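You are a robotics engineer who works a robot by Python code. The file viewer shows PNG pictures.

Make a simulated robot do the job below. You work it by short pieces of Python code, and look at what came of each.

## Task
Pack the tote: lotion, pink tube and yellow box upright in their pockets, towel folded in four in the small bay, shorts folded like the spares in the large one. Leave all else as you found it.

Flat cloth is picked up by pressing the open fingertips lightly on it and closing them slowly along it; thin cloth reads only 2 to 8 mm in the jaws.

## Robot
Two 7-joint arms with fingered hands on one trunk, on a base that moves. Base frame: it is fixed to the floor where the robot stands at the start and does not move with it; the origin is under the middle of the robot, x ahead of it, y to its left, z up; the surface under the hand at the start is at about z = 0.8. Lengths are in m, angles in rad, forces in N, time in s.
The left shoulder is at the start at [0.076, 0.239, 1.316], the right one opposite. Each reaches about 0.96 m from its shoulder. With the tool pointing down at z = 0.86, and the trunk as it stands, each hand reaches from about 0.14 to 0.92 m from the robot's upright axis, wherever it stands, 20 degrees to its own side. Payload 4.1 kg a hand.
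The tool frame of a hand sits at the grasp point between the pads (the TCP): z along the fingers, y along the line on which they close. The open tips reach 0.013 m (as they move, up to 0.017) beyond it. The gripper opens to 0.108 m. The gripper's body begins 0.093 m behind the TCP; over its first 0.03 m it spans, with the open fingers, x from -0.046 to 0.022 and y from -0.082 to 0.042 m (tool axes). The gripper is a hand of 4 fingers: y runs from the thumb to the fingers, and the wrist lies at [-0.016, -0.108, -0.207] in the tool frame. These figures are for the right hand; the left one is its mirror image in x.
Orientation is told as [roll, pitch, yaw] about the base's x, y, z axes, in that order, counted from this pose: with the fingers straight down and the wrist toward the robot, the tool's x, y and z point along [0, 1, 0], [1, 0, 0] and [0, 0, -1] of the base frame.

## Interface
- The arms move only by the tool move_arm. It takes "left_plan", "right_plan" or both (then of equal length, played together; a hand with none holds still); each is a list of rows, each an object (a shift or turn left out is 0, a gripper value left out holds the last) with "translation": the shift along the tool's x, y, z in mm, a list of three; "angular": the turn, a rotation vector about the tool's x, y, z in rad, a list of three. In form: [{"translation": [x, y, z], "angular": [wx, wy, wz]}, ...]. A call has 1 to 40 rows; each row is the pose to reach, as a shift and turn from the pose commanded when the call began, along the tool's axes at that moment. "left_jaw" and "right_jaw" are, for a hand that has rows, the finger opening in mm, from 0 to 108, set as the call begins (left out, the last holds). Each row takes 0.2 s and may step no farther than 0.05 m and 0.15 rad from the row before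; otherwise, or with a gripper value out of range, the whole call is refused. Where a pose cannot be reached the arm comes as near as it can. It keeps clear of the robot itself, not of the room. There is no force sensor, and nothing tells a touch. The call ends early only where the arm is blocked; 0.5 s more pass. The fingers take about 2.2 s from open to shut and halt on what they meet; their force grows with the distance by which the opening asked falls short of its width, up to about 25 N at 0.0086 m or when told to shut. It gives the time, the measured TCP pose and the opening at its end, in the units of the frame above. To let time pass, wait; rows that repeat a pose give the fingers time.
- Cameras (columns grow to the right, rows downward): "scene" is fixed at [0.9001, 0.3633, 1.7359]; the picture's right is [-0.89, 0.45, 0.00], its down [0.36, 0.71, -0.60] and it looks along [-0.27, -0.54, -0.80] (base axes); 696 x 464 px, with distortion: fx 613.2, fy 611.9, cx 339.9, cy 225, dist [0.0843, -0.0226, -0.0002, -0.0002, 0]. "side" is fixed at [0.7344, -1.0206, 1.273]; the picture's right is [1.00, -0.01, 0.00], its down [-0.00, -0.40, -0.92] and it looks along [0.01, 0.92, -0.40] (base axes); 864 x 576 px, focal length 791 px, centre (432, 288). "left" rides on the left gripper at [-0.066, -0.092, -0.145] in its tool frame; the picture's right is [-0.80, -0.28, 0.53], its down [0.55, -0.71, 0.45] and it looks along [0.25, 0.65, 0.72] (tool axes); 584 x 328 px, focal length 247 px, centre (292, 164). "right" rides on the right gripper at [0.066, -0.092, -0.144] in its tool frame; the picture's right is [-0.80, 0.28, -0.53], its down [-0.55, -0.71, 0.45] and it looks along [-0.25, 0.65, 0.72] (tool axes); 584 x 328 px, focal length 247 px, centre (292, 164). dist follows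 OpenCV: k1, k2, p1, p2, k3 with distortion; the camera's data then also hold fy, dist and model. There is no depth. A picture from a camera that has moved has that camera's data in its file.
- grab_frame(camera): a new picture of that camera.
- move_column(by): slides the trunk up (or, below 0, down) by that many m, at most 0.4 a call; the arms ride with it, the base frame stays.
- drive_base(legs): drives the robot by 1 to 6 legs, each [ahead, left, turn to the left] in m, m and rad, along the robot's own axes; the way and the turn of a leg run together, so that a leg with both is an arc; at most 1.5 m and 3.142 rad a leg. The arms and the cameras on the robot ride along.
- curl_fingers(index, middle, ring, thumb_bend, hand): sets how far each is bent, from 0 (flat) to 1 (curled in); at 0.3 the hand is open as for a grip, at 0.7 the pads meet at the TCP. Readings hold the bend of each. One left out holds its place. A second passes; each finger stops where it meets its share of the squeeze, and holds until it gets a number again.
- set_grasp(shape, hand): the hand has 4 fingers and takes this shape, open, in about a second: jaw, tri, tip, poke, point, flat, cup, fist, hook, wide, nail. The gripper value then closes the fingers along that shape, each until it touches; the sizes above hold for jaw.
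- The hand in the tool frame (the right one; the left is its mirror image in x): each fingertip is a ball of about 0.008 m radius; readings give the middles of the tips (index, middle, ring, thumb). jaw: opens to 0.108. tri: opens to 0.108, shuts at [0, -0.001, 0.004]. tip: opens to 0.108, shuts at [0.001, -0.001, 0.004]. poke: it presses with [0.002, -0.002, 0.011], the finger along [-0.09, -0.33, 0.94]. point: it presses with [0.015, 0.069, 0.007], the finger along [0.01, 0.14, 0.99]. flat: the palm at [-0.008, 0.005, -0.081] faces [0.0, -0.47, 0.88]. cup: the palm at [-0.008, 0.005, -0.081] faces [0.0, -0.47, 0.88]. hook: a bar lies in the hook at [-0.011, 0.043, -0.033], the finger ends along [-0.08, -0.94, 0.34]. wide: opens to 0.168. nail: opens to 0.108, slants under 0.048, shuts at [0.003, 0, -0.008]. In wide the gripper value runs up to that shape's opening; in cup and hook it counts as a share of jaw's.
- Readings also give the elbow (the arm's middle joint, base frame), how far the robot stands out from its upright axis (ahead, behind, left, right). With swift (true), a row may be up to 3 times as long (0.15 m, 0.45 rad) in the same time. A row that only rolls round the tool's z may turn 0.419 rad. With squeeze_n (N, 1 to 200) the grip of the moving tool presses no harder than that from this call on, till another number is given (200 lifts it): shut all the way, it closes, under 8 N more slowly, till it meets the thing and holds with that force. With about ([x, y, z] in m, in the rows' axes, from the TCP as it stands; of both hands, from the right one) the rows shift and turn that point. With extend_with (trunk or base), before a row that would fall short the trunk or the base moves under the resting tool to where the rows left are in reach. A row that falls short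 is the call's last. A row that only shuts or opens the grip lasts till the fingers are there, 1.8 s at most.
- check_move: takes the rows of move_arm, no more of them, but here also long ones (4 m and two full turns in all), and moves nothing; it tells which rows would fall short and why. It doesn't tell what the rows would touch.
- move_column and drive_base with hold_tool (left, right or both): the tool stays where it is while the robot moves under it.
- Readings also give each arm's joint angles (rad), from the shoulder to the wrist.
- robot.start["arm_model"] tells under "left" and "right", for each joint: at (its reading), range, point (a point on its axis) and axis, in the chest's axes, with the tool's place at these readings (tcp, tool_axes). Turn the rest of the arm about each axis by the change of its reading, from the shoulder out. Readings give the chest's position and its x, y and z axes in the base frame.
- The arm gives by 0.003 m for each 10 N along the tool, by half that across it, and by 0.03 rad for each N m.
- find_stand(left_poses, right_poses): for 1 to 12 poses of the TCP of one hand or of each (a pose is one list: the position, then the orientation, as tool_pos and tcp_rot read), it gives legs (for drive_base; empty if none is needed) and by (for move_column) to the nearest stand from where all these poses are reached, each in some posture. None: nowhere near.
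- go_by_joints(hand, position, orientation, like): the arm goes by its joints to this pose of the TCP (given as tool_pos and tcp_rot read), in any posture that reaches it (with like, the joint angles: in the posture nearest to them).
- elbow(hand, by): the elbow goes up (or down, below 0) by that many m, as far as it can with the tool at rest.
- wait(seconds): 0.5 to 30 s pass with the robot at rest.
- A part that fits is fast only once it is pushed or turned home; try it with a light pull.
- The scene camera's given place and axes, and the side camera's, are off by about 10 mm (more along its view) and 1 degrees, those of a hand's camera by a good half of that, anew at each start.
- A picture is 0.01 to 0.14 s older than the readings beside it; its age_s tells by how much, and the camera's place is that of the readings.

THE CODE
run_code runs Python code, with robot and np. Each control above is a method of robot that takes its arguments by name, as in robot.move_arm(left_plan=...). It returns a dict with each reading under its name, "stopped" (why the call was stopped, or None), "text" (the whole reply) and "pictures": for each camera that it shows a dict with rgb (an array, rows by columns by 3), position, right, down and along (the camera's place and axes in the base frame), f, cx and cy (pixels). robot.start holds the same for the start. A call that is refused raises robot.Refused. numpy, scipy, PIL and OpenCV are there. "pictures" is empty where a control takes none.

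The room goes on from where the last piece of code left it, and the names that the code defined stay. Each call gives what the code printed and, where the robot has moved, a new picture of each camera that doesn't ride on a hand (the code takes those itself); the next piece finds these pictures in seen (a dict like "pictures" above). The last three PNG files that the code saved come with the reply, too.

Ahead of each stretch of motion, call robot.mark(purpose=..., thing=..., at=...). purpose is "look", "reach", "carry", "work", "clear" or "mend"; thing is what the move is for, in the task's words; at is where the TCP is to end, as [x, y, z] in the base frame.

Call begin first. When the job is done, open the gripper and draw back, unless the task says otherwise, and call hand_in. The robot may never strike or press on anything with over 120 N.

Request:
begin()

```text
The code runs in /workdir/runs/start0.
t: 0.0
left_tool_pos: [0.4748, 0.1095, 1.0083]
left_tcp_rot: [0.001, 0.002, 0.0]
left_gripper_width: 0.1077
left_shape: jaw
left_bend: [0.3, 0.3, 0.3, 0.3]
left_fingertips: [[-0.0095, 0.0604, 0.005], [0.0098, 0.0617, 0.0042], [0.028, 0.0621, -0.0001], [0.0071, -0.0612, 0.0017]]
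left_joint angles: [0.267, 0.103, -0.614, 2.374, -0.194, -2.011, 0.597]
left_elbow: [0.1981, 0.2533, 0.9505]
right_tool_pos: [0.4729, -0.3611, 0.9681]
right_tcp_rot: [0.001, 0.003, 0.0]
right_gripper_width: 0.1077
right_shape: jaw
right_bend: [0.3, 0.3, 0.3, 0.3]
right_fingertips: [[0.0089, 0.0604, 0.0046], [-0.0102, 0.0613, 0.0034], [-0.028, 0.0618, 0.0008], [-0.0066, -0.0609, 0.0019]]
right_joint angles: [-0.047, 0.627, -0.089, 2.398, 0.412, -1.567, 0.49]
right_elbow: [0.0821, -0.4592, 1.0011]
trunk travel left (down, up): [-0.821, 0.119]
robot x, y, heading: [0.0031, 0.0004, 0.002]
stands out: [0.556, 0.289, 0.335, 0.543]
chest position: [0.0024, -0.0016, 1.314]
chest axes: [[1.0, 0.0, -0.0023], [0.0, 1.0, 0.0011], [0.0023, -0.0011, 1.0]]
at 0 s; pictures: scene, side
```

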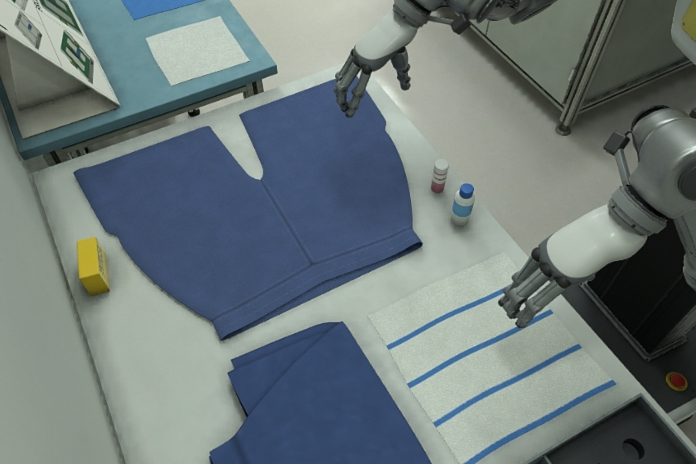

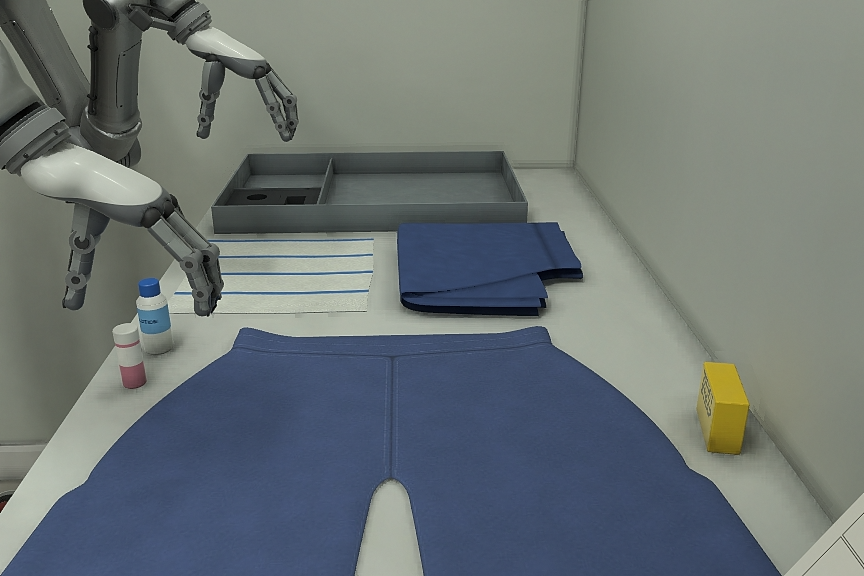

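```python
import numpy as np, cv2, json
from PIL import Image
print(robot.start.keys())
for k,v in robot.start.items():
    if k not in ('pictures','text'): print(k, v)
P={}
for c in ['scene','side','left','right']:
    r=robot.grab_frame(camera=c)
    p=r['pictures'][c]; P[c]=p
    print(c,{k:v for k,v in p.items() if k!='rgb'})
def up(p,name,s=2,box=None):
    im=p['rgb'] if isinstance(p,dict) else p
    if box: im=im[box[1]:box[3],box[0]:box[2]]
    Image.fromarray(cv2.resize(im,None,fx=s,fy=s,interpolation=cv2.INTER_CUBIC)).save(name)
up(P['scene'],'scene.png',2); up(P['left'],'left.png',2); up(P['right'],'right.png',2)
```

```text
dict_keys(['stopped', 'text', 't', 'left_tool_pos', 'left_tcp_rot', 'left_gripper_width', 'left_shape', 'left_bend', 'left_fingertips', 'left_joint angles', 'left_elbow', 'right_tool_pos', 'right_tcp_rot', 'right_gripper_width', 'right_shape', 'right_bend', 'right_fingertips', 'right_joint angles', 'right_elbow', 'trunk travel left (down, up)', 'robot x, y, heading', 'stands out', 'chest position', 'chest axes', 'pictures', 'arm_model'])
stopped None
t 0.0
left_tool_pos [0.4748, 0.1095, 1.0083]
left_tcp_rot [0.001, 0.002, 0.0]
left_gripper_width 0.1077
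left_shape jaw
left_bend [0.3, 0.3, 0.3, 0.3]
left_fingertips [[-0.0095, 0.0604, 0.005], [0.0098, 0.0617, 0.0042], [0.028, 0.0621, -0.0001], [0.0071, -0.0612, 0.0017]]
left_joint angles [0.267, 0.103, -0.614, 2.374, -0.194, -2.011, 0.597]
left_elbow [0.1981, 0.2533, 0.9505]
right_tool_pos [0.4729, -0.3611, 0.9681]
right_tcp_rot [0.001, 0.003, 0.0]
right_gripper_width 0.1077
right_shape jaw
right_bend [0.3, 0.3, 0.3, 0.3]
right_fingertips [[0.0089, 0.0604, 0.0046], [-0.0102, 0.0613, 0.0034], [-0.028, 0.0618, 0.0008], [-0.0066, -0.0609, 0.0019]]
right_joint angles [-0.047, 0.627, -0.089, 2.398, 0.412, -1.567, 0.49]
right_elbow [0.0821, -0.4592, 1.0011]
trunk travel left (down, up) [-0.821, 0.119]
robot x, y, heading [0.0031, 0.0004, 0.002]
stands out [0.556, 0.289, 0.335, 0.543]
chest position [0.0024, -0.0016, 1.314]
chest axes [[1.0, 0.0, -0.0023], [0.0, 1.0, 0.0011], [0.0023, -0.0011, 1.0]]
arm_model {'left': {'at': [0.26721, 0.10245, -0.61453, 2.37295, -0.19303, -2.01027, 0.59655], 'range': [[-1.15192, 2.96706], [-0.40143, 2.56563], [-2.56563, 2.56563], [0.03491, 2.51327], [-2.86234, 2.86234], [-2.00713, 2.00713], [-3.00197, 3.00197]], 'point': [[0.0669, 0.1671, 0.0003], [0.0727, 0.2405, 0.0009], [0.1027, 0.2509, -0.1094], [0.1966, 0.2553, -0.3624], [0.2553, 0.1892, -0.2965], [0.3606, 0.1293, -0.0966], [0.3938, 0.1292, -0.1404]], 'axis': [[0.0007, -0.9557, -0.2944], [0.9639, -0.0778, 0.2547], [-0.2612, -0.0909, 0.961], [-0.5978, -0.7664, -0.235], [-0.3391, 0.5074, -0.7922], [-0.4474, -0.8277, -0.3387], [-0.6047, 0.0009, 0.7965]], 'slides': [False, False, False, False, False, False, False], 'tcp': [0.4695, 0.1128, -0.3031], 'tool_axes': [[-0.0001, 1.0, -0.0012], [1.0, 0.0001, 0.0036], [0.0036, -0.0012, -1.0]]}, 'right': {'at': [-0.0466, 0.62675, -0.08884, 2.39721, 0.41172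, -1.56818, 0.48974], 'range': [[-1.15192, 2.96706], [-0.40143, 2.56563], [-2.56563, 2.56563], [0.03491, 2.51327], [-2.86234, 2.86234], [-2.00713, 2.00713], [-3.00197, 3.00197]], 'point': [[0.0669, -0.1642, 0.0006], [0.0659, -0.2378, 0.0007], [0.061, -0.3052, -0.0921], [0.0811, -0.4607, -0.3117], [0.1776, -0.4222, -0.2751], [0.3602, -0.3739, -0.1373], [0.3934, -0.3739, -0.1811]], 'axis': [[-0.0007, -0.955, 0.2966], [-0.999, 0.0138, 0.0422], [-0.0423, -0.5871, -0.8084], [0.1021, -0.8074, 0.5811], [0.7044, 0.4711, 0.5309], [0.3747, -0.8821, 0.2857], [0.6047, -0.001, -0.7964]], 'slides': [False, False, False, False, False, False, False], 'tcp': [0.4692, -0.358, -0.3439], 'tool_axes': [[0.0, 1.0, -0.0013], [1.0, 0.0, 0.0037], [0.0037, -0.0013, -1.0]]}}
scene {'position': array([0.9001, 0.3633, 1.7359]), 'right': array([-0.8926,  0.4509,  0.    ]), 'down': array([ 0.3598,  0.7122, -0.6027]), 'along': array([-0.2717, -0.538 , -0.7979]), 'f': 613.2, 'cx': 339.9, 'cy': 225.0, 'fy': 611.9, 'dist': array([ 0.0843, -0.0226, -0.0002, -0.0002,  0.    ]), 'model': 'radial', 'age_s': 0.072}
side {'position': array([ 0.7344, -1.0206,  1.273 ]), 'right': array([ 1.    , -0.0079,  0.    ]), 'down': array([-0.0031, -0.3996, -0.9167]), 'along': array([ 0.0072,  0.9166, -0.3996]), 'f': 791.3, 'cx': 432.0, 'cy': 288.0, 'age_s': 0.055}
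left {'position': array([0.3836, 0.0439, 1.153 ]), 'right': array([-0.2842, -0.7976, -0.5321]), 'down': array([-0.7058,  0.5497, -0.4469]), 'along': array([ 0.6489,  0.2485, -0.7191]), 'f': 247.3, 'cx': 292.0, 'cy': 164.0, 'age_s': 0.043}
right {'position': array([ 0.382 , -0.2955,  1.1131]), 'right': array([ 0.2835, -0.7986,  0.5309]), 'down': array([-0.7062, -0.5484, -0.4479]), 'along': array([ 0.6488, -0.2479, -0.7194]), 'f': 247.3, 'cx': 292.0, 'cy': 164.0, 'age_s': 0.029}
at 0 s; pictures: scene.png, left.png, right.png
```

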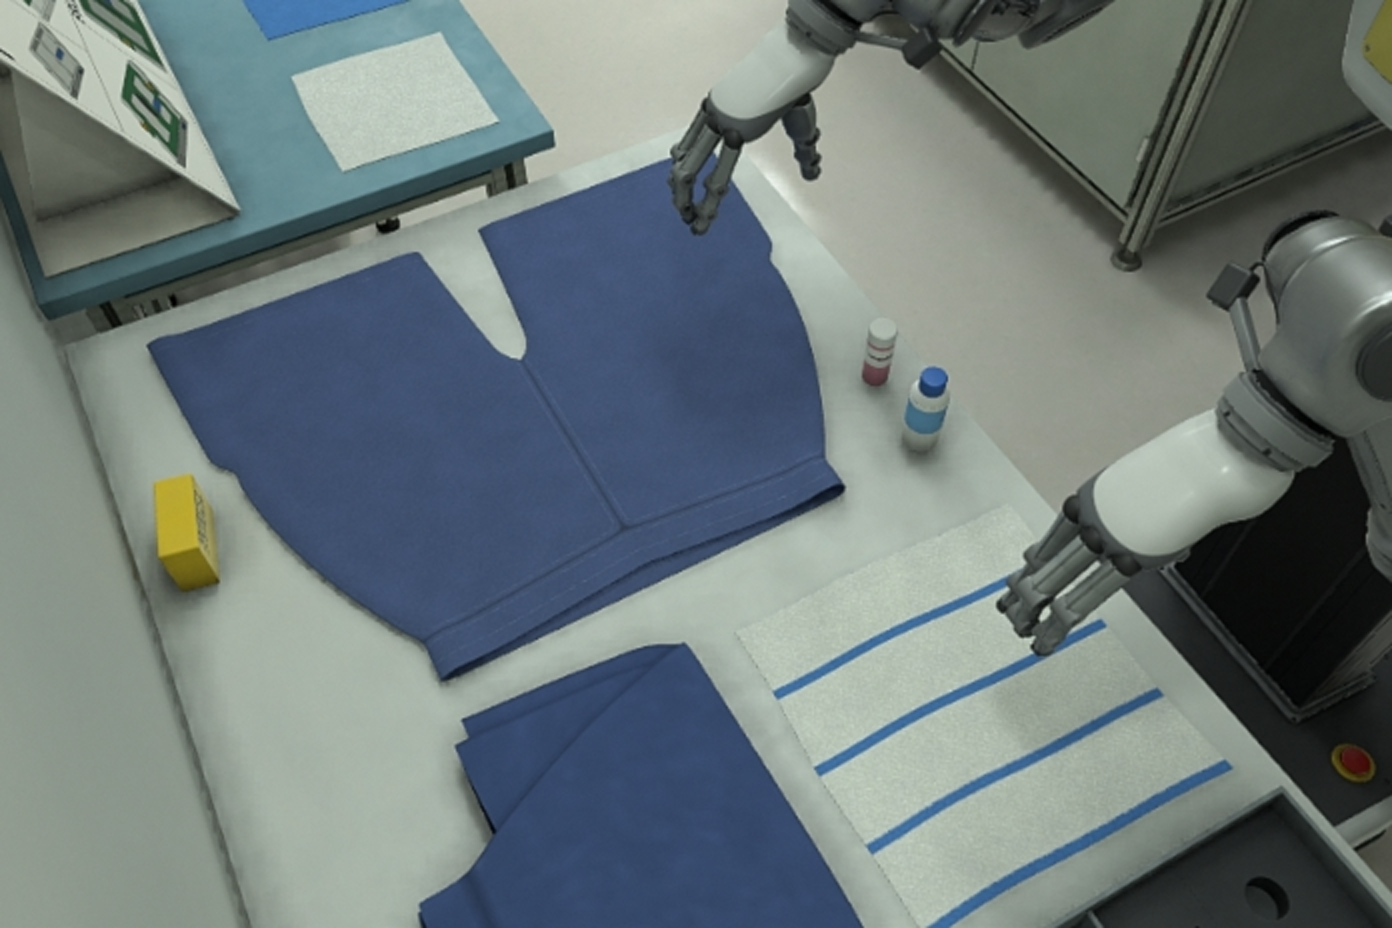

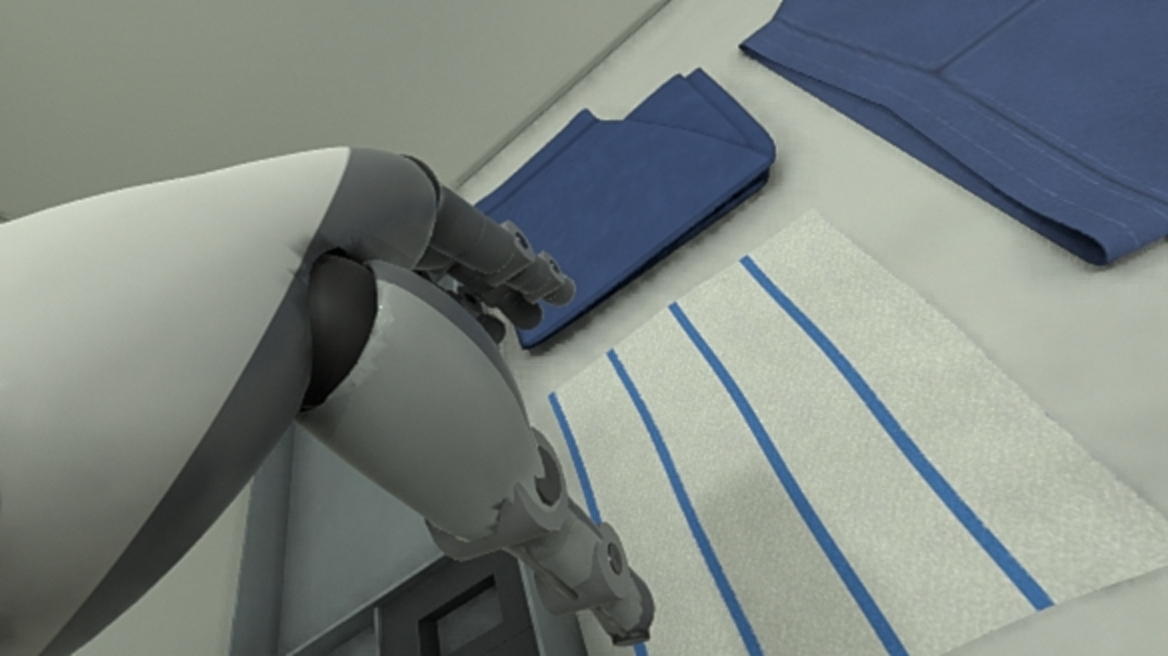

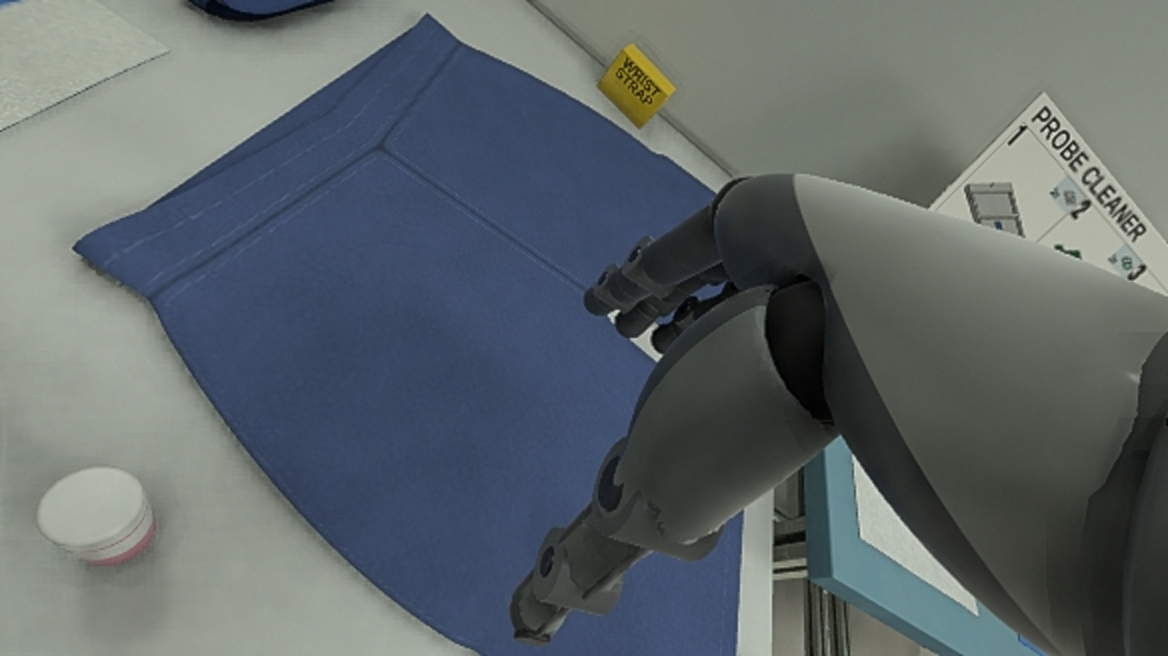

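```python
def proj(p,X):
    X=np.atleast_2d(np.asarray(X,float)); d=X-np.asarray(p['position'])
    x=d@np.asarray(p['right']); y=d@np.asarray(p['down']); z=d@np.asarray(p['along'])
    a=x/z;b=y/z
    if 'dist' in p:
        k1,k2,p1,p2,k3=p['dist']; r2=a*a+b*b; s=1+k1*r2+k2*r2*r2+k3*r2**3
        a,b=a*s+2*p1*a*b+p2*(r2+2*a*a), b*s+p1*(r2+2*b*b)+2*p2*a*b
    u=np.stack([p['f']*a+p['cx'],p.get('fy',p['f'])*b+p['cy']],-1)
    u[z<=0.01]=-1e4
    return u
def ray(p,uv):
    a=(uv[0]-p['cx'])/p['f']; b=(uv[1]-p['cy'])/p.get('fy',p['f'])
    if 'dist' in p:
        k1,k2,p1,p2,k3=p['dist']; a0,b0=a,b
        for _ in range(20):
            r2=a*a+b*b; s=1+k1*r2+k2*r2*r2+k3*r2**3
            a,b=(a0-2*p1*a*b-p2*(r2+2*a*a))/s,(b0-p1*(r2+2*b*b)-2*p2*a*b)/s
    d=a*np.asarray(p['right'])+b*np.asarray(p['down'])+np.asarray(p['along'])
    return np.asarray(p['position']),d/np.linalg.norm(d)
def onz(p,uv,z=0.8):
    o,d=ray(p,uv); return o+d*(z-o[2])/d[2]
def tri(obs):
    A=np.zeros((3,3));b=np.zeros(3)
    for p,uv in obs:
        o,d=ray(p,uv); M=np.eye(3)-np.outer(d,d); A+=M;b+=M@o
    X=np.linalg.solve(A,b)
    return X,[np.round(proj(p,X)[0]-uv,1) for p,uv in obs]
def ortho(p,z=0.8,xr=(0.25,1.15),yr=(-0.8,0.8),res=0.001,grid=0.1):
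    # picture up=+x, picture left=+y
    xs=np.arange(xr[1],xr[0],-res); ys=np.arange(yr[1],yr[0],-res)
    Y,X=np.meshgrid(ys,xs)
    u=proj(p,np.stack([X.ravel(),Y.ravel(),np.full(X.size,z)],1)).astype(np.float32)
    im=cv2.remap(p['rgb'],u[:,0].reshape(X.shape),u[:,1].reshape(X.shape),cv2.INTER_CUBIC)
    im=np.ascontiguousarray(im)
    if grid:
        ov=im.copy()
        for x in np.arange(np.ceil(xr[0]/grid)*grid,xr[1],grid):
            r=int(round((xr[1]-x)/res)); cv2.line(ov,(0,r),(im.shape[1],r),(255,255,0),1); cv2.putText(im,'%.2f'%x,(2,r-2),0,0.45,(255,0,0),1); cv2.putText(ov,'%.2f'%x,(2,r-2),0,0.45,(255,0,0),1)
        for y in np.arange(np.ceil(yr[0]/grid)*grid,yr[1],grid):
            c=int(round((yr[1]-y)/res)); cv2.line(ov,(c,0),(c,im.shape[0]),(255,255,0),1); cv2.putText(im,'%.2f'%y,(c+2,12),0,0.45,(255,0,0),1);cv2.putText(ov,'%.2f'%y,(c+2,12),0,0.45,(255,0,0),1)
        im=cv2.addWeighted(ov,0.3,im,0.7,0)
    return im
def save(im,n): Image.fromarray(im).save(n)
save(ortho(P['scene']),'a.png'); save(ortho(P['side']),'b.png')
up(P['side'],'c.png',4,(190,135,600,330))
```

```text
at 0 s; pictures: a.png, b.png, c.png
```

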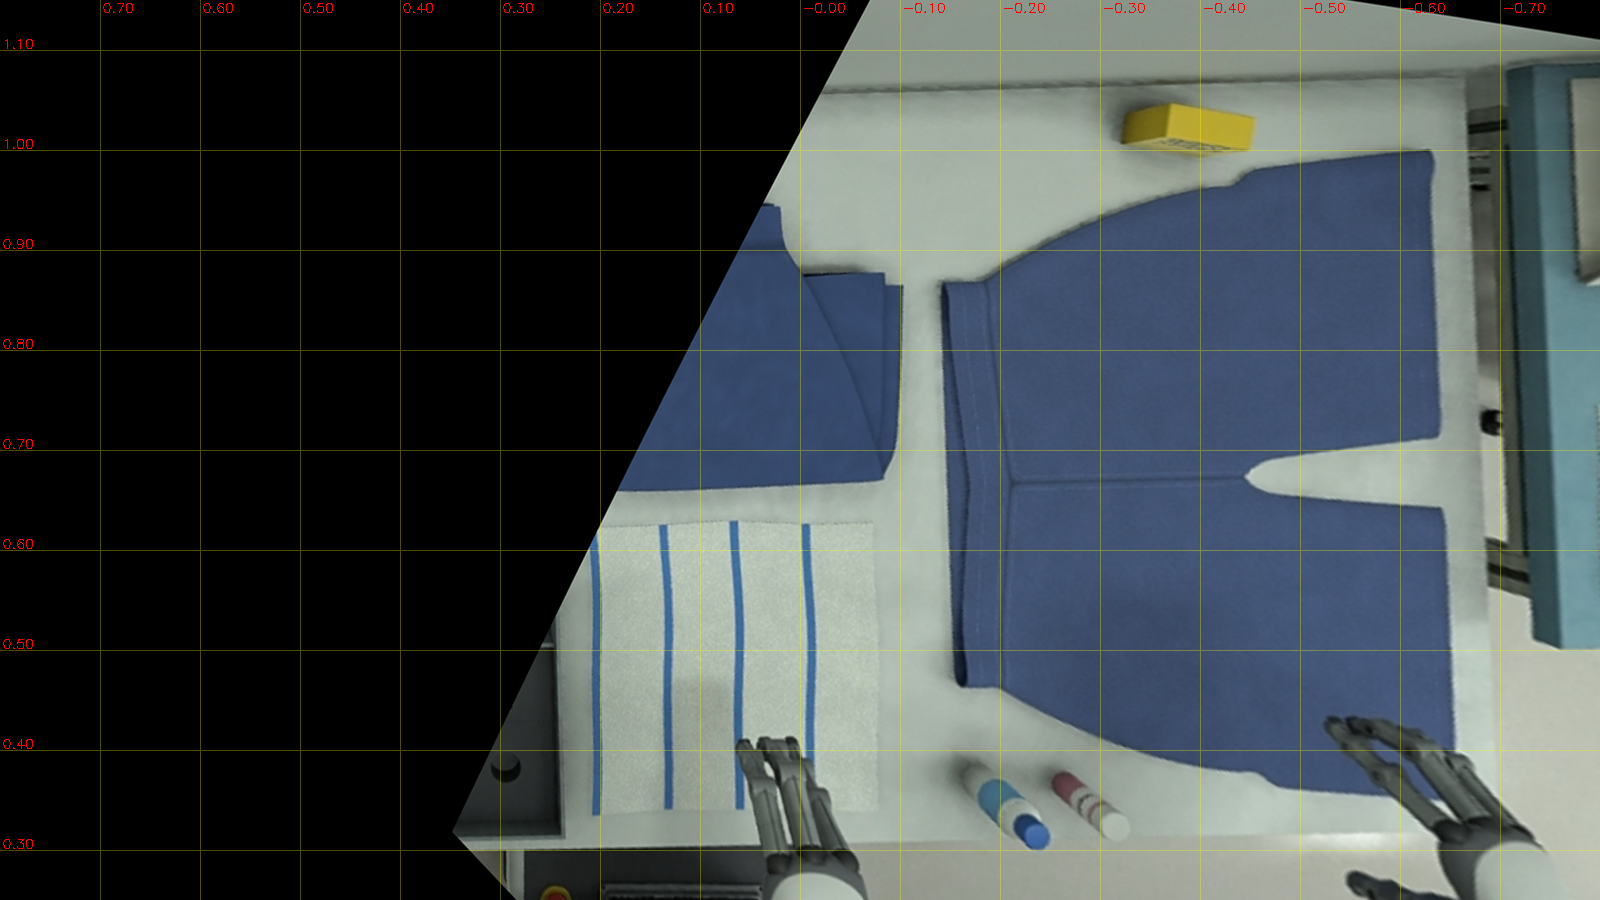

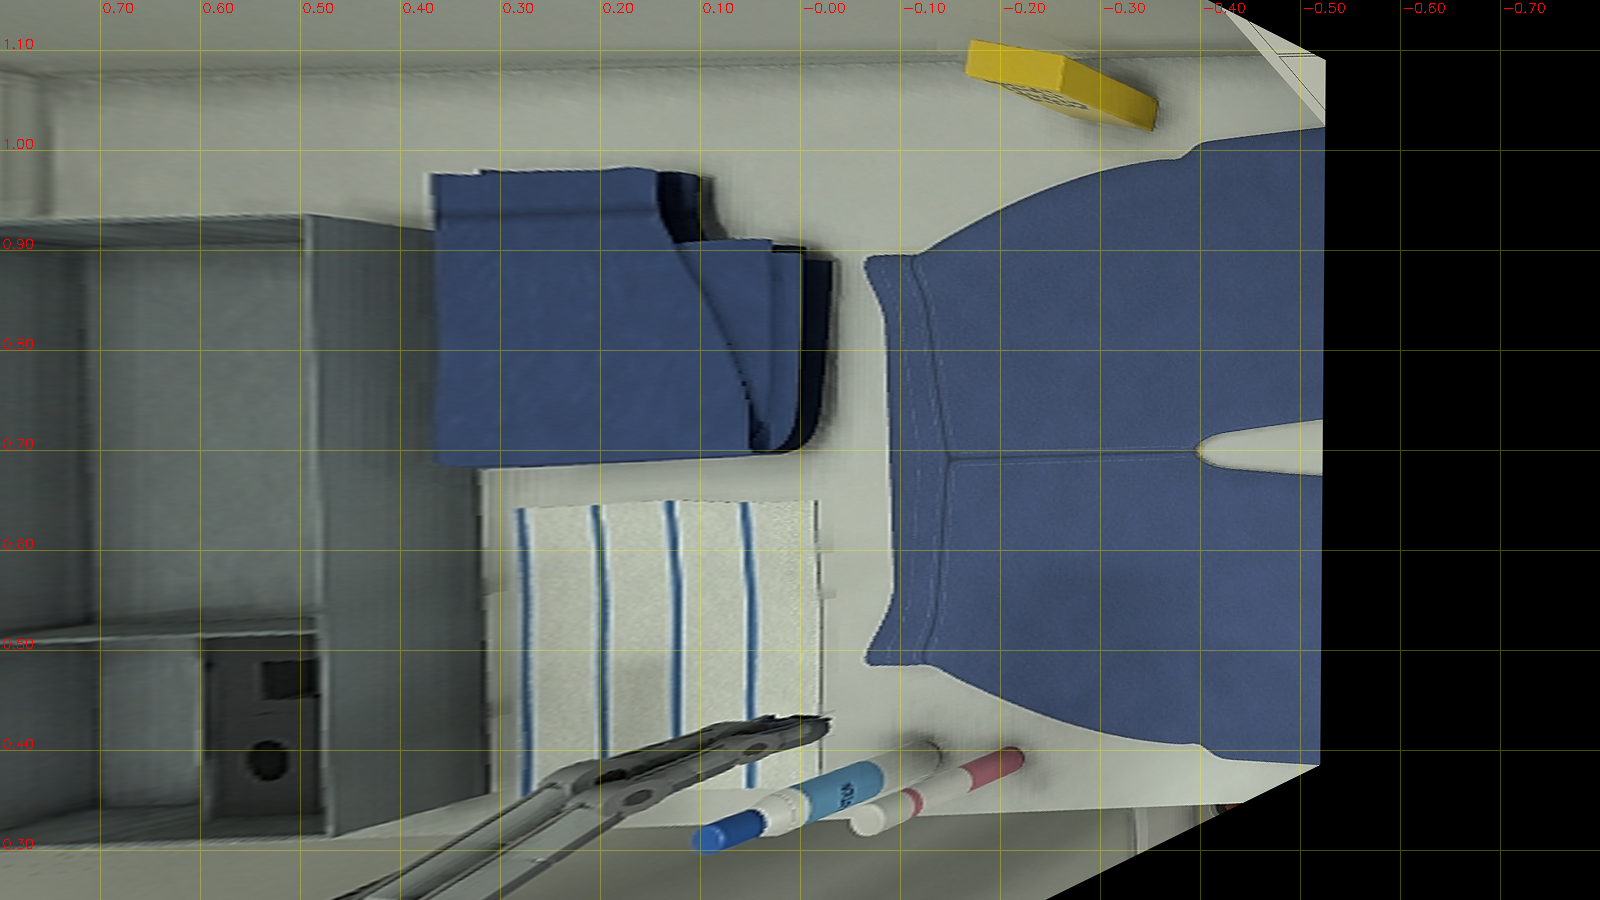

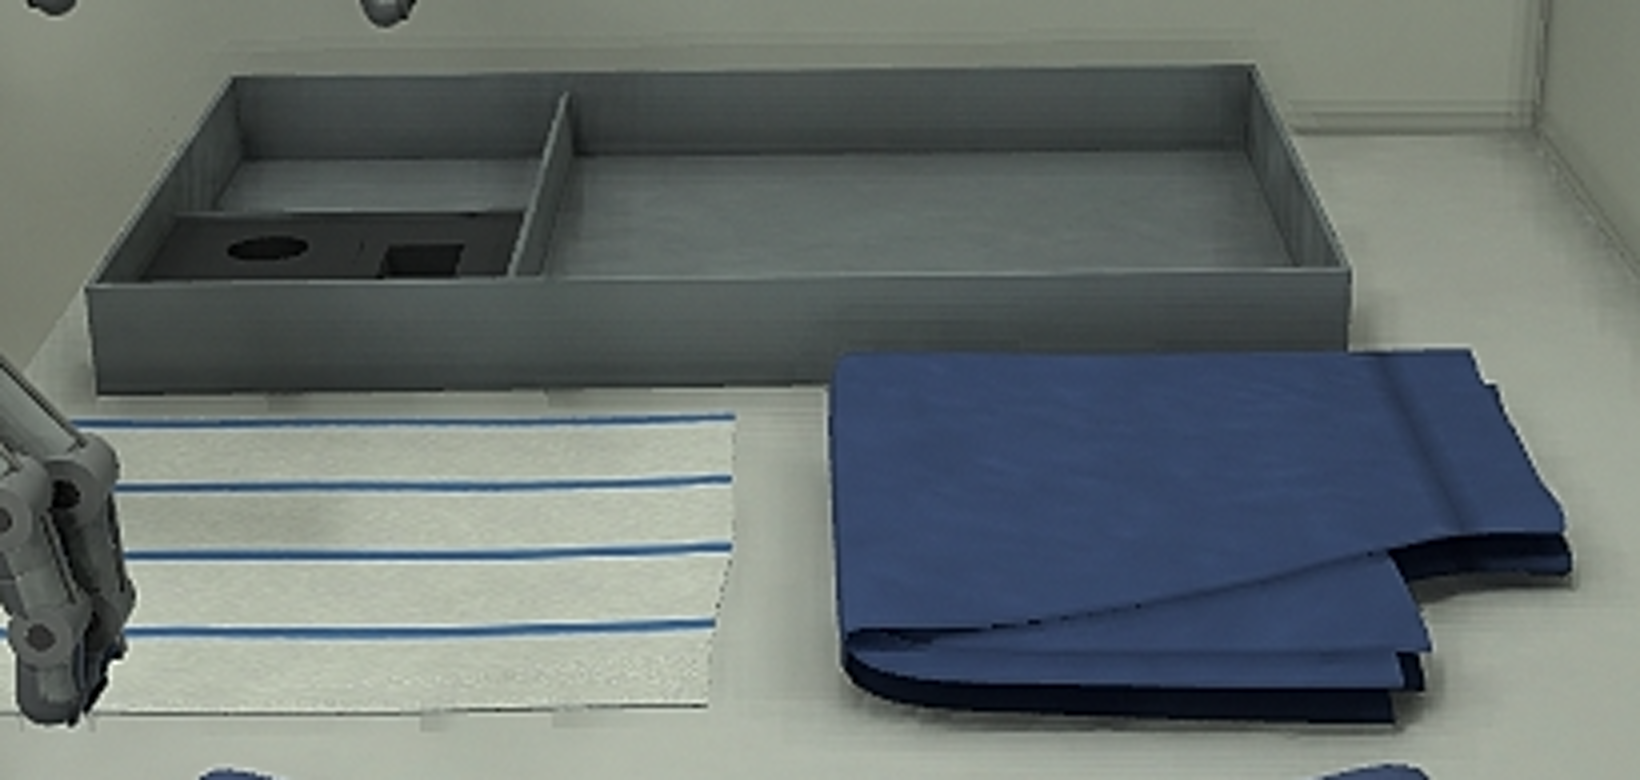

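```python
def crop(p,box,s,name,pts=None,step=20):
    im=p['rgb'][box[1]:box[3],box[0]:box[2]]
    im=np.ascontiguousarray(cv2.resize(im,None,fx=s,fy=s,interpolation=cv2.INTER_CUBIC))
    # ticks in original px (pixel centre convention)
    for x in range(int(np.ceil(box[0]/step)*step),box[2],step):
        c=int((x-box[0]+0.5)*s); cv2.line(im,(c,0),(c,8),(255,0,0),1); cv2.putText(im,str(x),(c-12,20),0,0.4,(255,0,0),1)
    for y in range(int(np.ceil(box[1]/step)*step),box[3],step):
        c=int((y-box[1]+0.5)*s); cv2.line(im,(0,c),(8,c),(255,0,0),1); cv2.putText(im,str(y),(10,c+4),0,0.4,(255,0,0),1)
    if pts is not None:
        for u in pts:
            cv2.drawMarker(im,(int((u[0]-box[0]+0.5)*s),int((u[1]-box[1]+0.5)*s)),(255,0,0),cv2.MARKER_CROSS,8,1)
    save(im,name)
from scipy.spatial.transform import Rotation as Rot
R0=np.array([[0,1,0],[1,0,0],[0,0,-1.]]).T
def rpy2R(rpy): return Rot.from_euler('xyz',rpy).as_matrix()@R0
def R2rpy(R): return Rot.from_matrix(R@R0.T).as_euler('xyz')
def tips(r,h):
    return np.array(r[h+'_tool_pos'])+np.array(r[h+'_fingertips'])@rpy2R(r[h+'_tcp_rot']).T
S=robot.start
T=np.vstack([tips(S,'left'),tips(S,'right')]);print(T)
crop(P['side'],(0,0,400,400),3,'a.png',proj(P['side'],T))
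crop(P['scene'],(300,0,696,464),3,'b.png',proj(P['scene'],T))
crop(P['side'],(380,130,864,576),3,'c.png')
print(proj(P['side'],T),proj(P['scene'],T))
```

```text
[[ 0.53518986  0.100005    1.00316971]
 [ 0.5364915   0.1193042   1.00398641]
 [ 0.53690013  0.13749989  1.0083038 ]
 [ 0.41359674  0.1166017   1.0067295 ]
 [ 0.53328595 -0.3521954   0.96332772]
 [ 0.53418949 -0.37129659  0.96450592]
 [ 0.53469724 -0.38909919  0.9670866 ]
 [ 0.41199455 -0.3676981   0.96637611]]
[[286.75527247 148.50755266]
 [289.73780779 144.79333236]
 [291.74255453 139.00833214]
 [204.37528568 143.50917562]
 [209.78292589 306.73989966]
 [205.37640091 314.43854112]
 [200.49128068 320.46249676]
 [ 71.32523252 311.32313469]] [[494.71596254 316.64635442]
 [502.75968337 328.41331365]
 [511.7012103  338.34269893]
 [576.72535092 289.90118842]
 [342.57676408 127.01072638]
 [337.33920194 120.05176094]
 [332.68794221 112.99144571]
 [397.19754263  99.68988297]]
at 0 s; pictures: a.png, b.png, c.png
```

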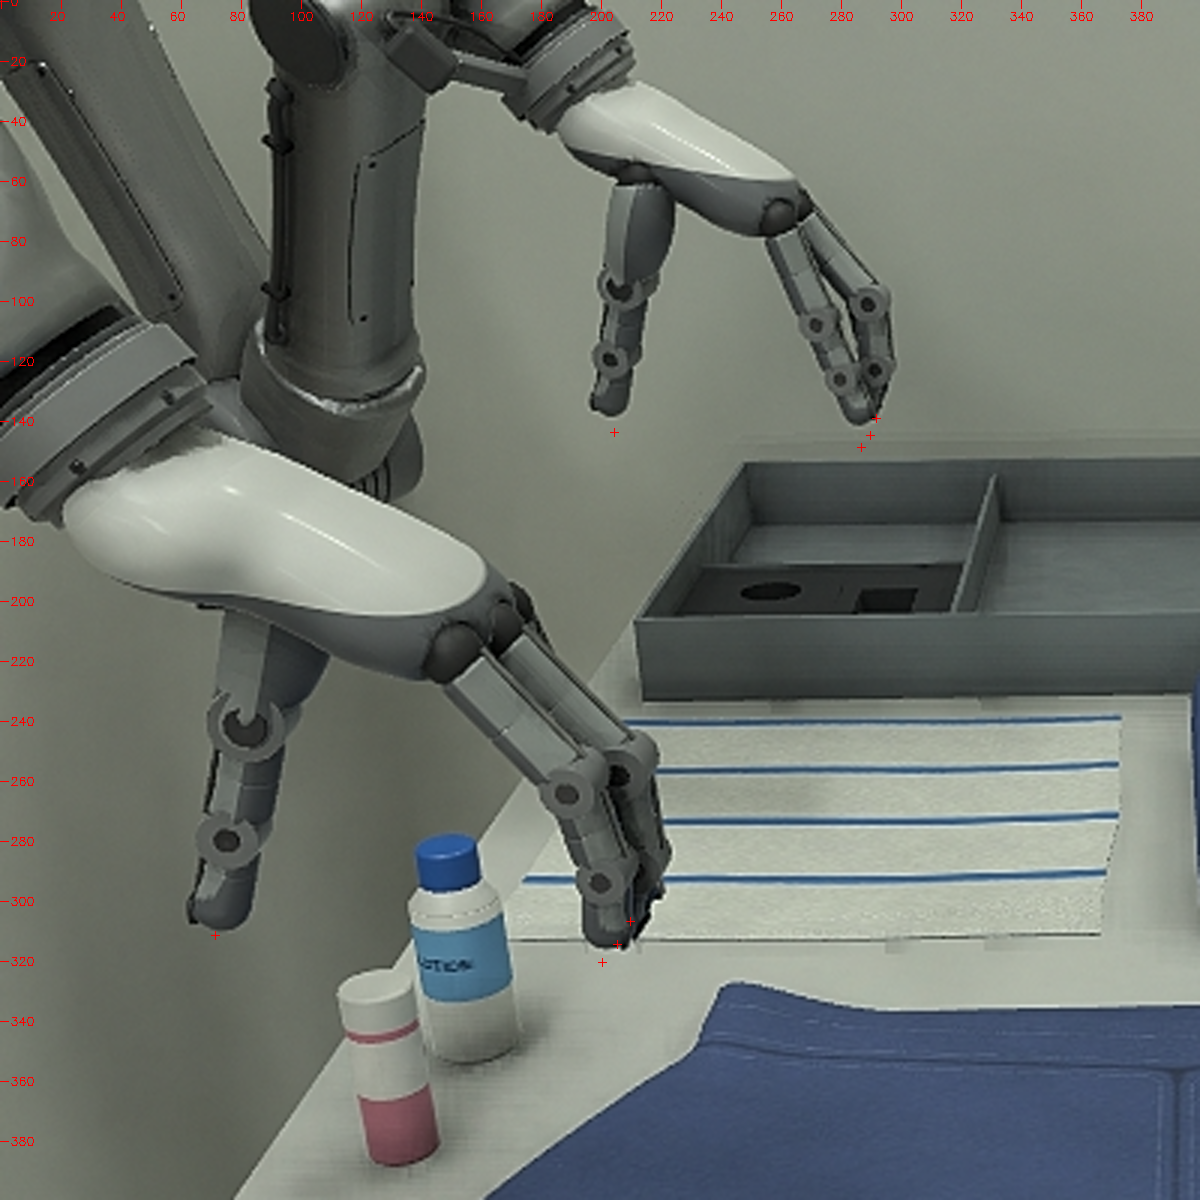

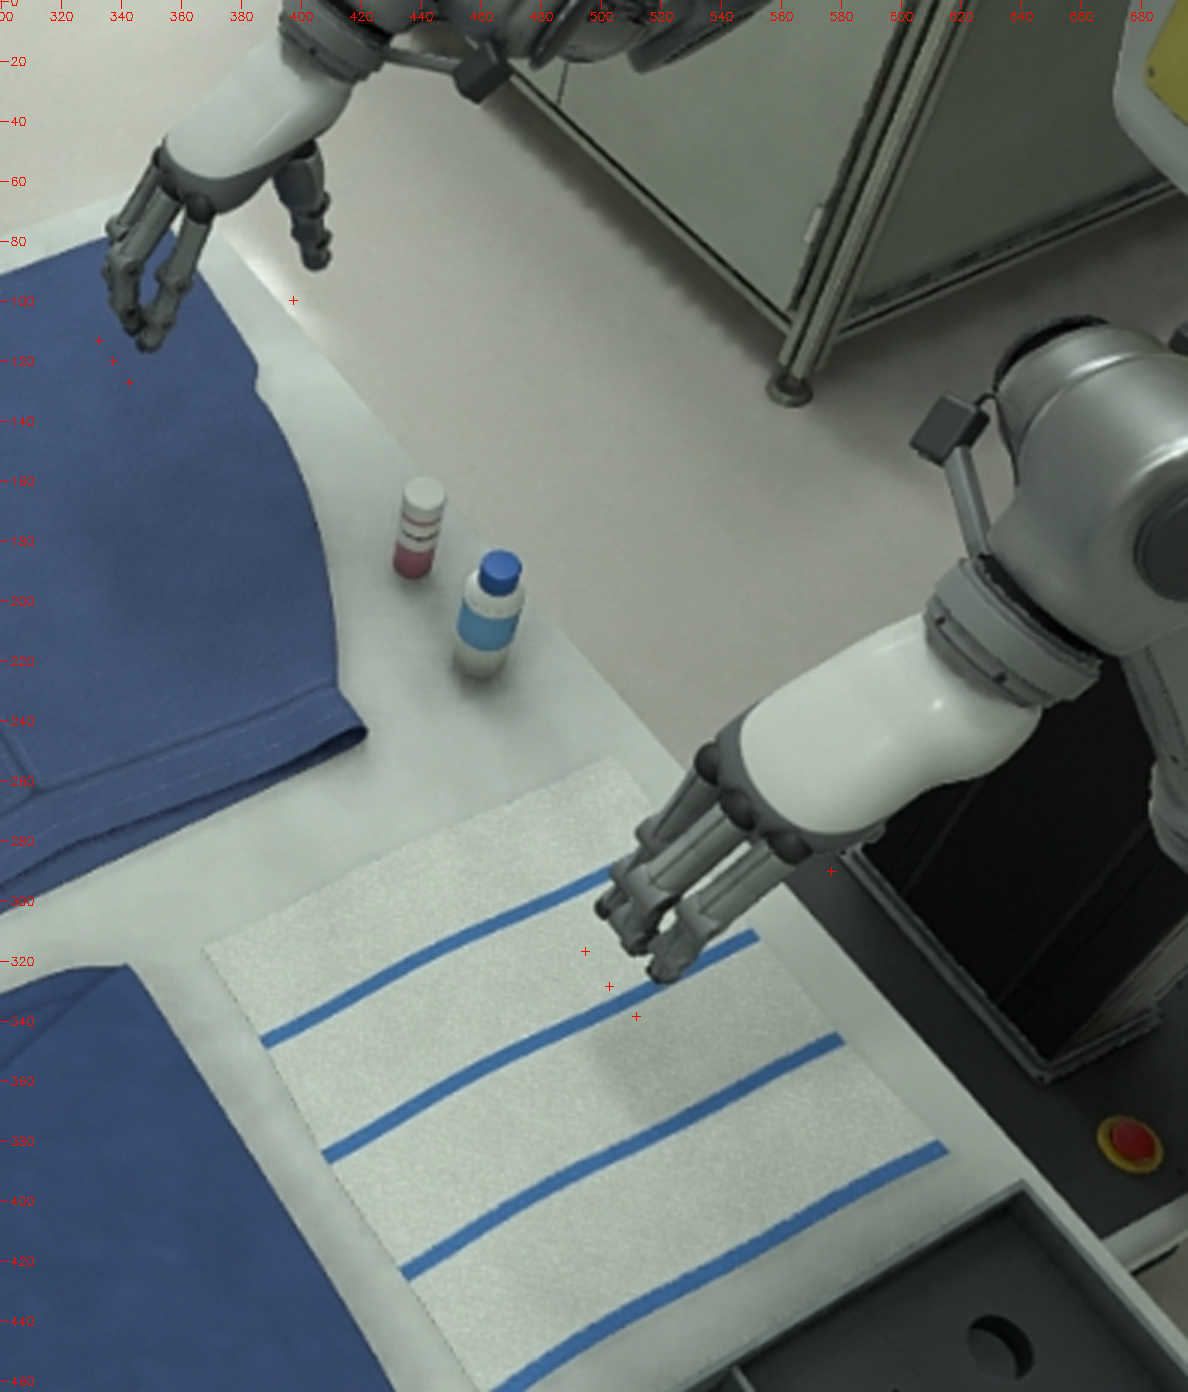

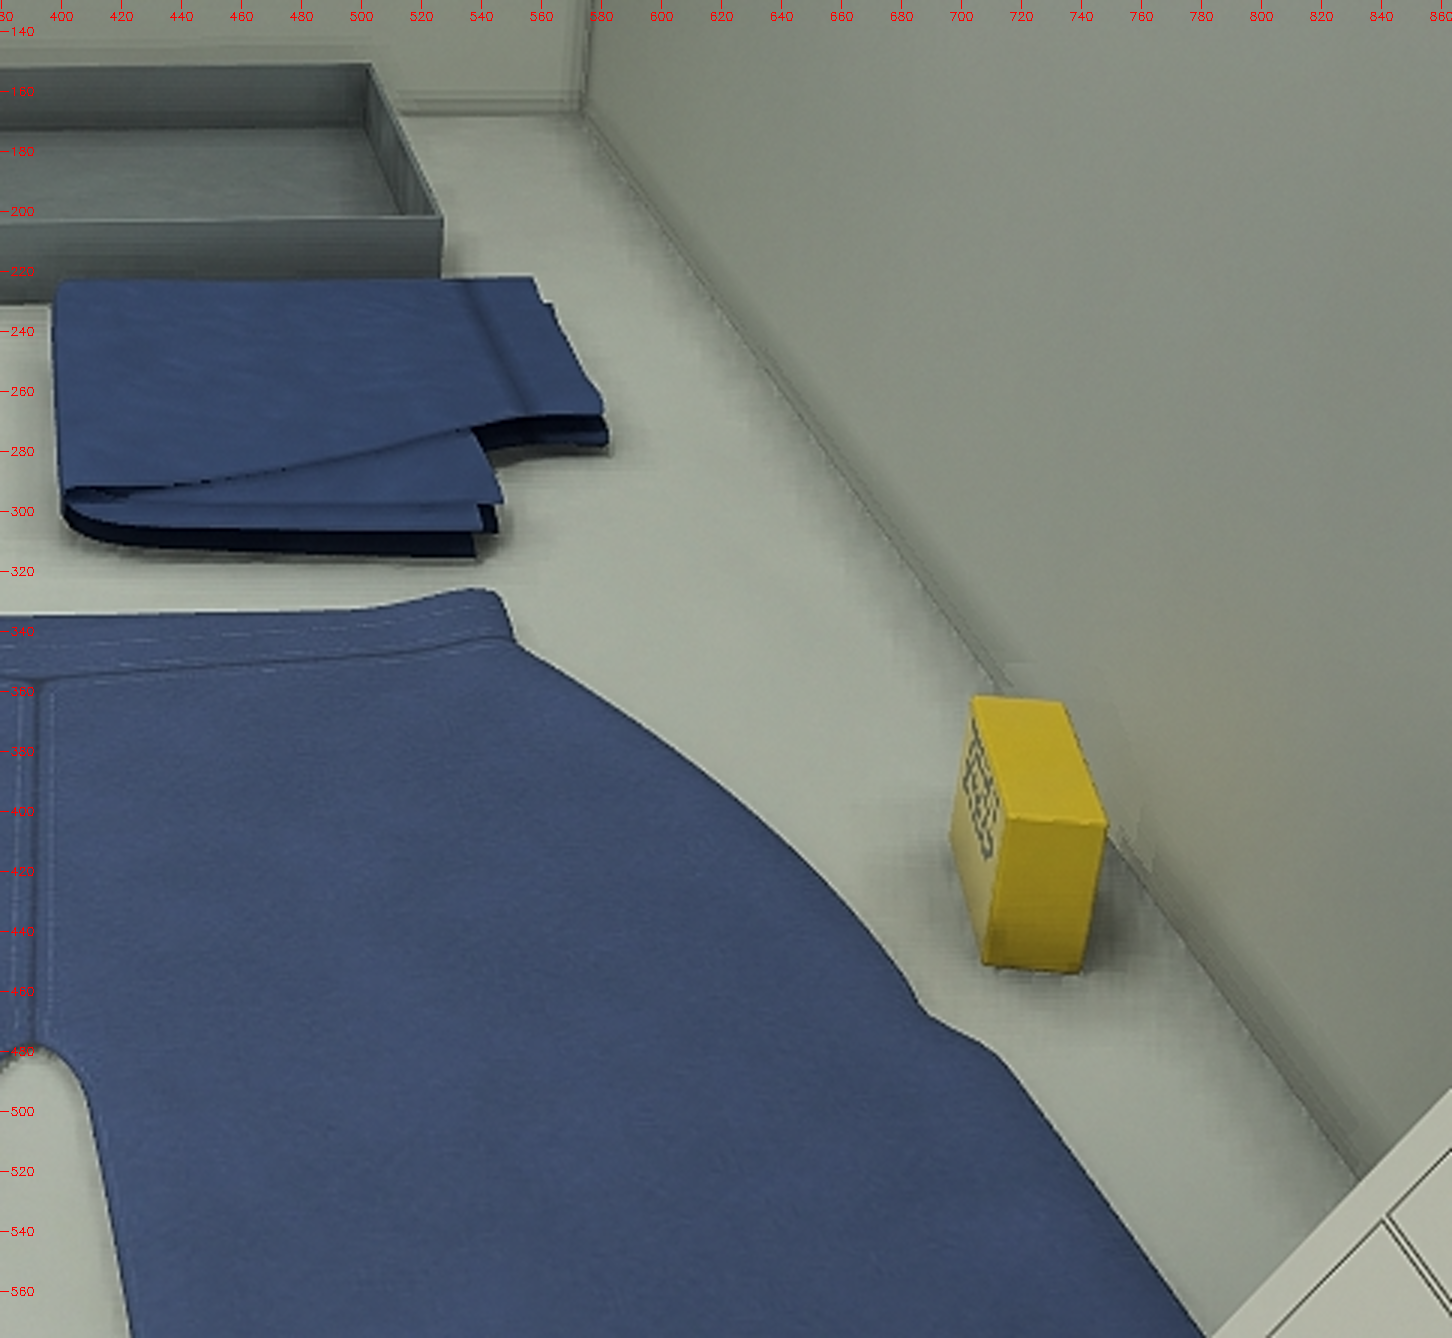

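```python
OBS={
'tw_fr':{'scene':(367.7,316.3),'side':(367,311.3),'left':(407,104)},
'tw_nr':{'scene':(503.7,252)},
's1f':{'scene':(387.7,347.7),'side':(368.7,291),'left':(372,129)},
's2f':{'scene':(408.3,386),'side':(372.7,272),'left':(335.5,152)},
's3f':{'scene':(434.7,425),'side':(372.7,254.7),'left':(305,175)},
's4f':{'side':(373.7,239.2),'left':(275.5,197)},
's1n':{'side':(174.3,293.3),'left':(523,303.5)},
's2n':{'scene':(552.3,311.3)},
'tote_nr':{'scene':(641,394.3),'side':(211.7,206.7)},
'T':{'scene':(312,263.5),'side':(392,356.3),'left':(470,36),'right':(190,73.5)},
'crotch':{'scene':(261,179.5),'side':(391.5,478.5)},
'bx_t_nl':{'scene':(100.5,273),'side':(704.3,362),'right':(315,22)},
'bx_t_fl':{'scene':(80,277.5),'side':(733.7,364)},
'bx_t_nr':{'scene':(95.5,237.5),'side':(715.7,402.3),'right':(336,45)},
'bx_t_fr':{'scene':(77,241),'side':(749,404)},
'bx_b_nl':{'scene':(109.5,291),'side':(696.5,409),'right':(299,43)},
'bx_b_nr':{'side':(707.3,451.3),'right':(320.5,64)},
'lot':{'scene':(467,188.7),'side':(149,282.5)},
'tube':{'scene':(441.3,164),'side':(125.3,329.3),'right':(46,254)},
'wb_n':{'scene':(412,228.5),'side':(232.5,349),'right':(75,150)},
'wb_f':{'scene':(213,320),'side':(551,343.5),'right':(230,21),'left':(388,6)},
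'hole':{'scene':(633.3,449),'side':(257,197)},
}
OBS['tw_fr']['right']=(84,25.5)
def sheet(items,name,hw=14,s=6,cols=9):
    tiles=[]
    for lab,p,uv in items:
        M=np.array([[s,0,-s*(uv[0]-0.5-hw)],[0,s,-s*(uv[1]-0.5-hw)]],float)
        t=cv2.warpAffine(p['rgb'],M,(2*hw*s,2*hw*s),flags=cv2.INTER_CUBIC)
        t=np.clip(255*(t/255.)**0.75,0,255).astype(np.uint8)
        cv2.drawMarker(t,(hw*s,hw*s),(255,0,0),cv2.MARKER_CROSS,10,1)
        cv2.putText(t,lab,(2,12),0,0.42,(255,0,0),1); t[0]=255;t[:,0]=255
        tiles.append(t)
    while len(tiles)%cols: tiles.append(np.zeros_like(tiles[0]))
    save(np.vstack([np.hstack(tiles[i:i+cols]) for i in range(0,len(tiles),cols)]),name)
it=[(k+' '+c,P[c],uv) for k,v in OBS.items() for c,uv in v.items()]
sheet(it,'a.png')
```

```text
at 0 s; pictures: a.png
```

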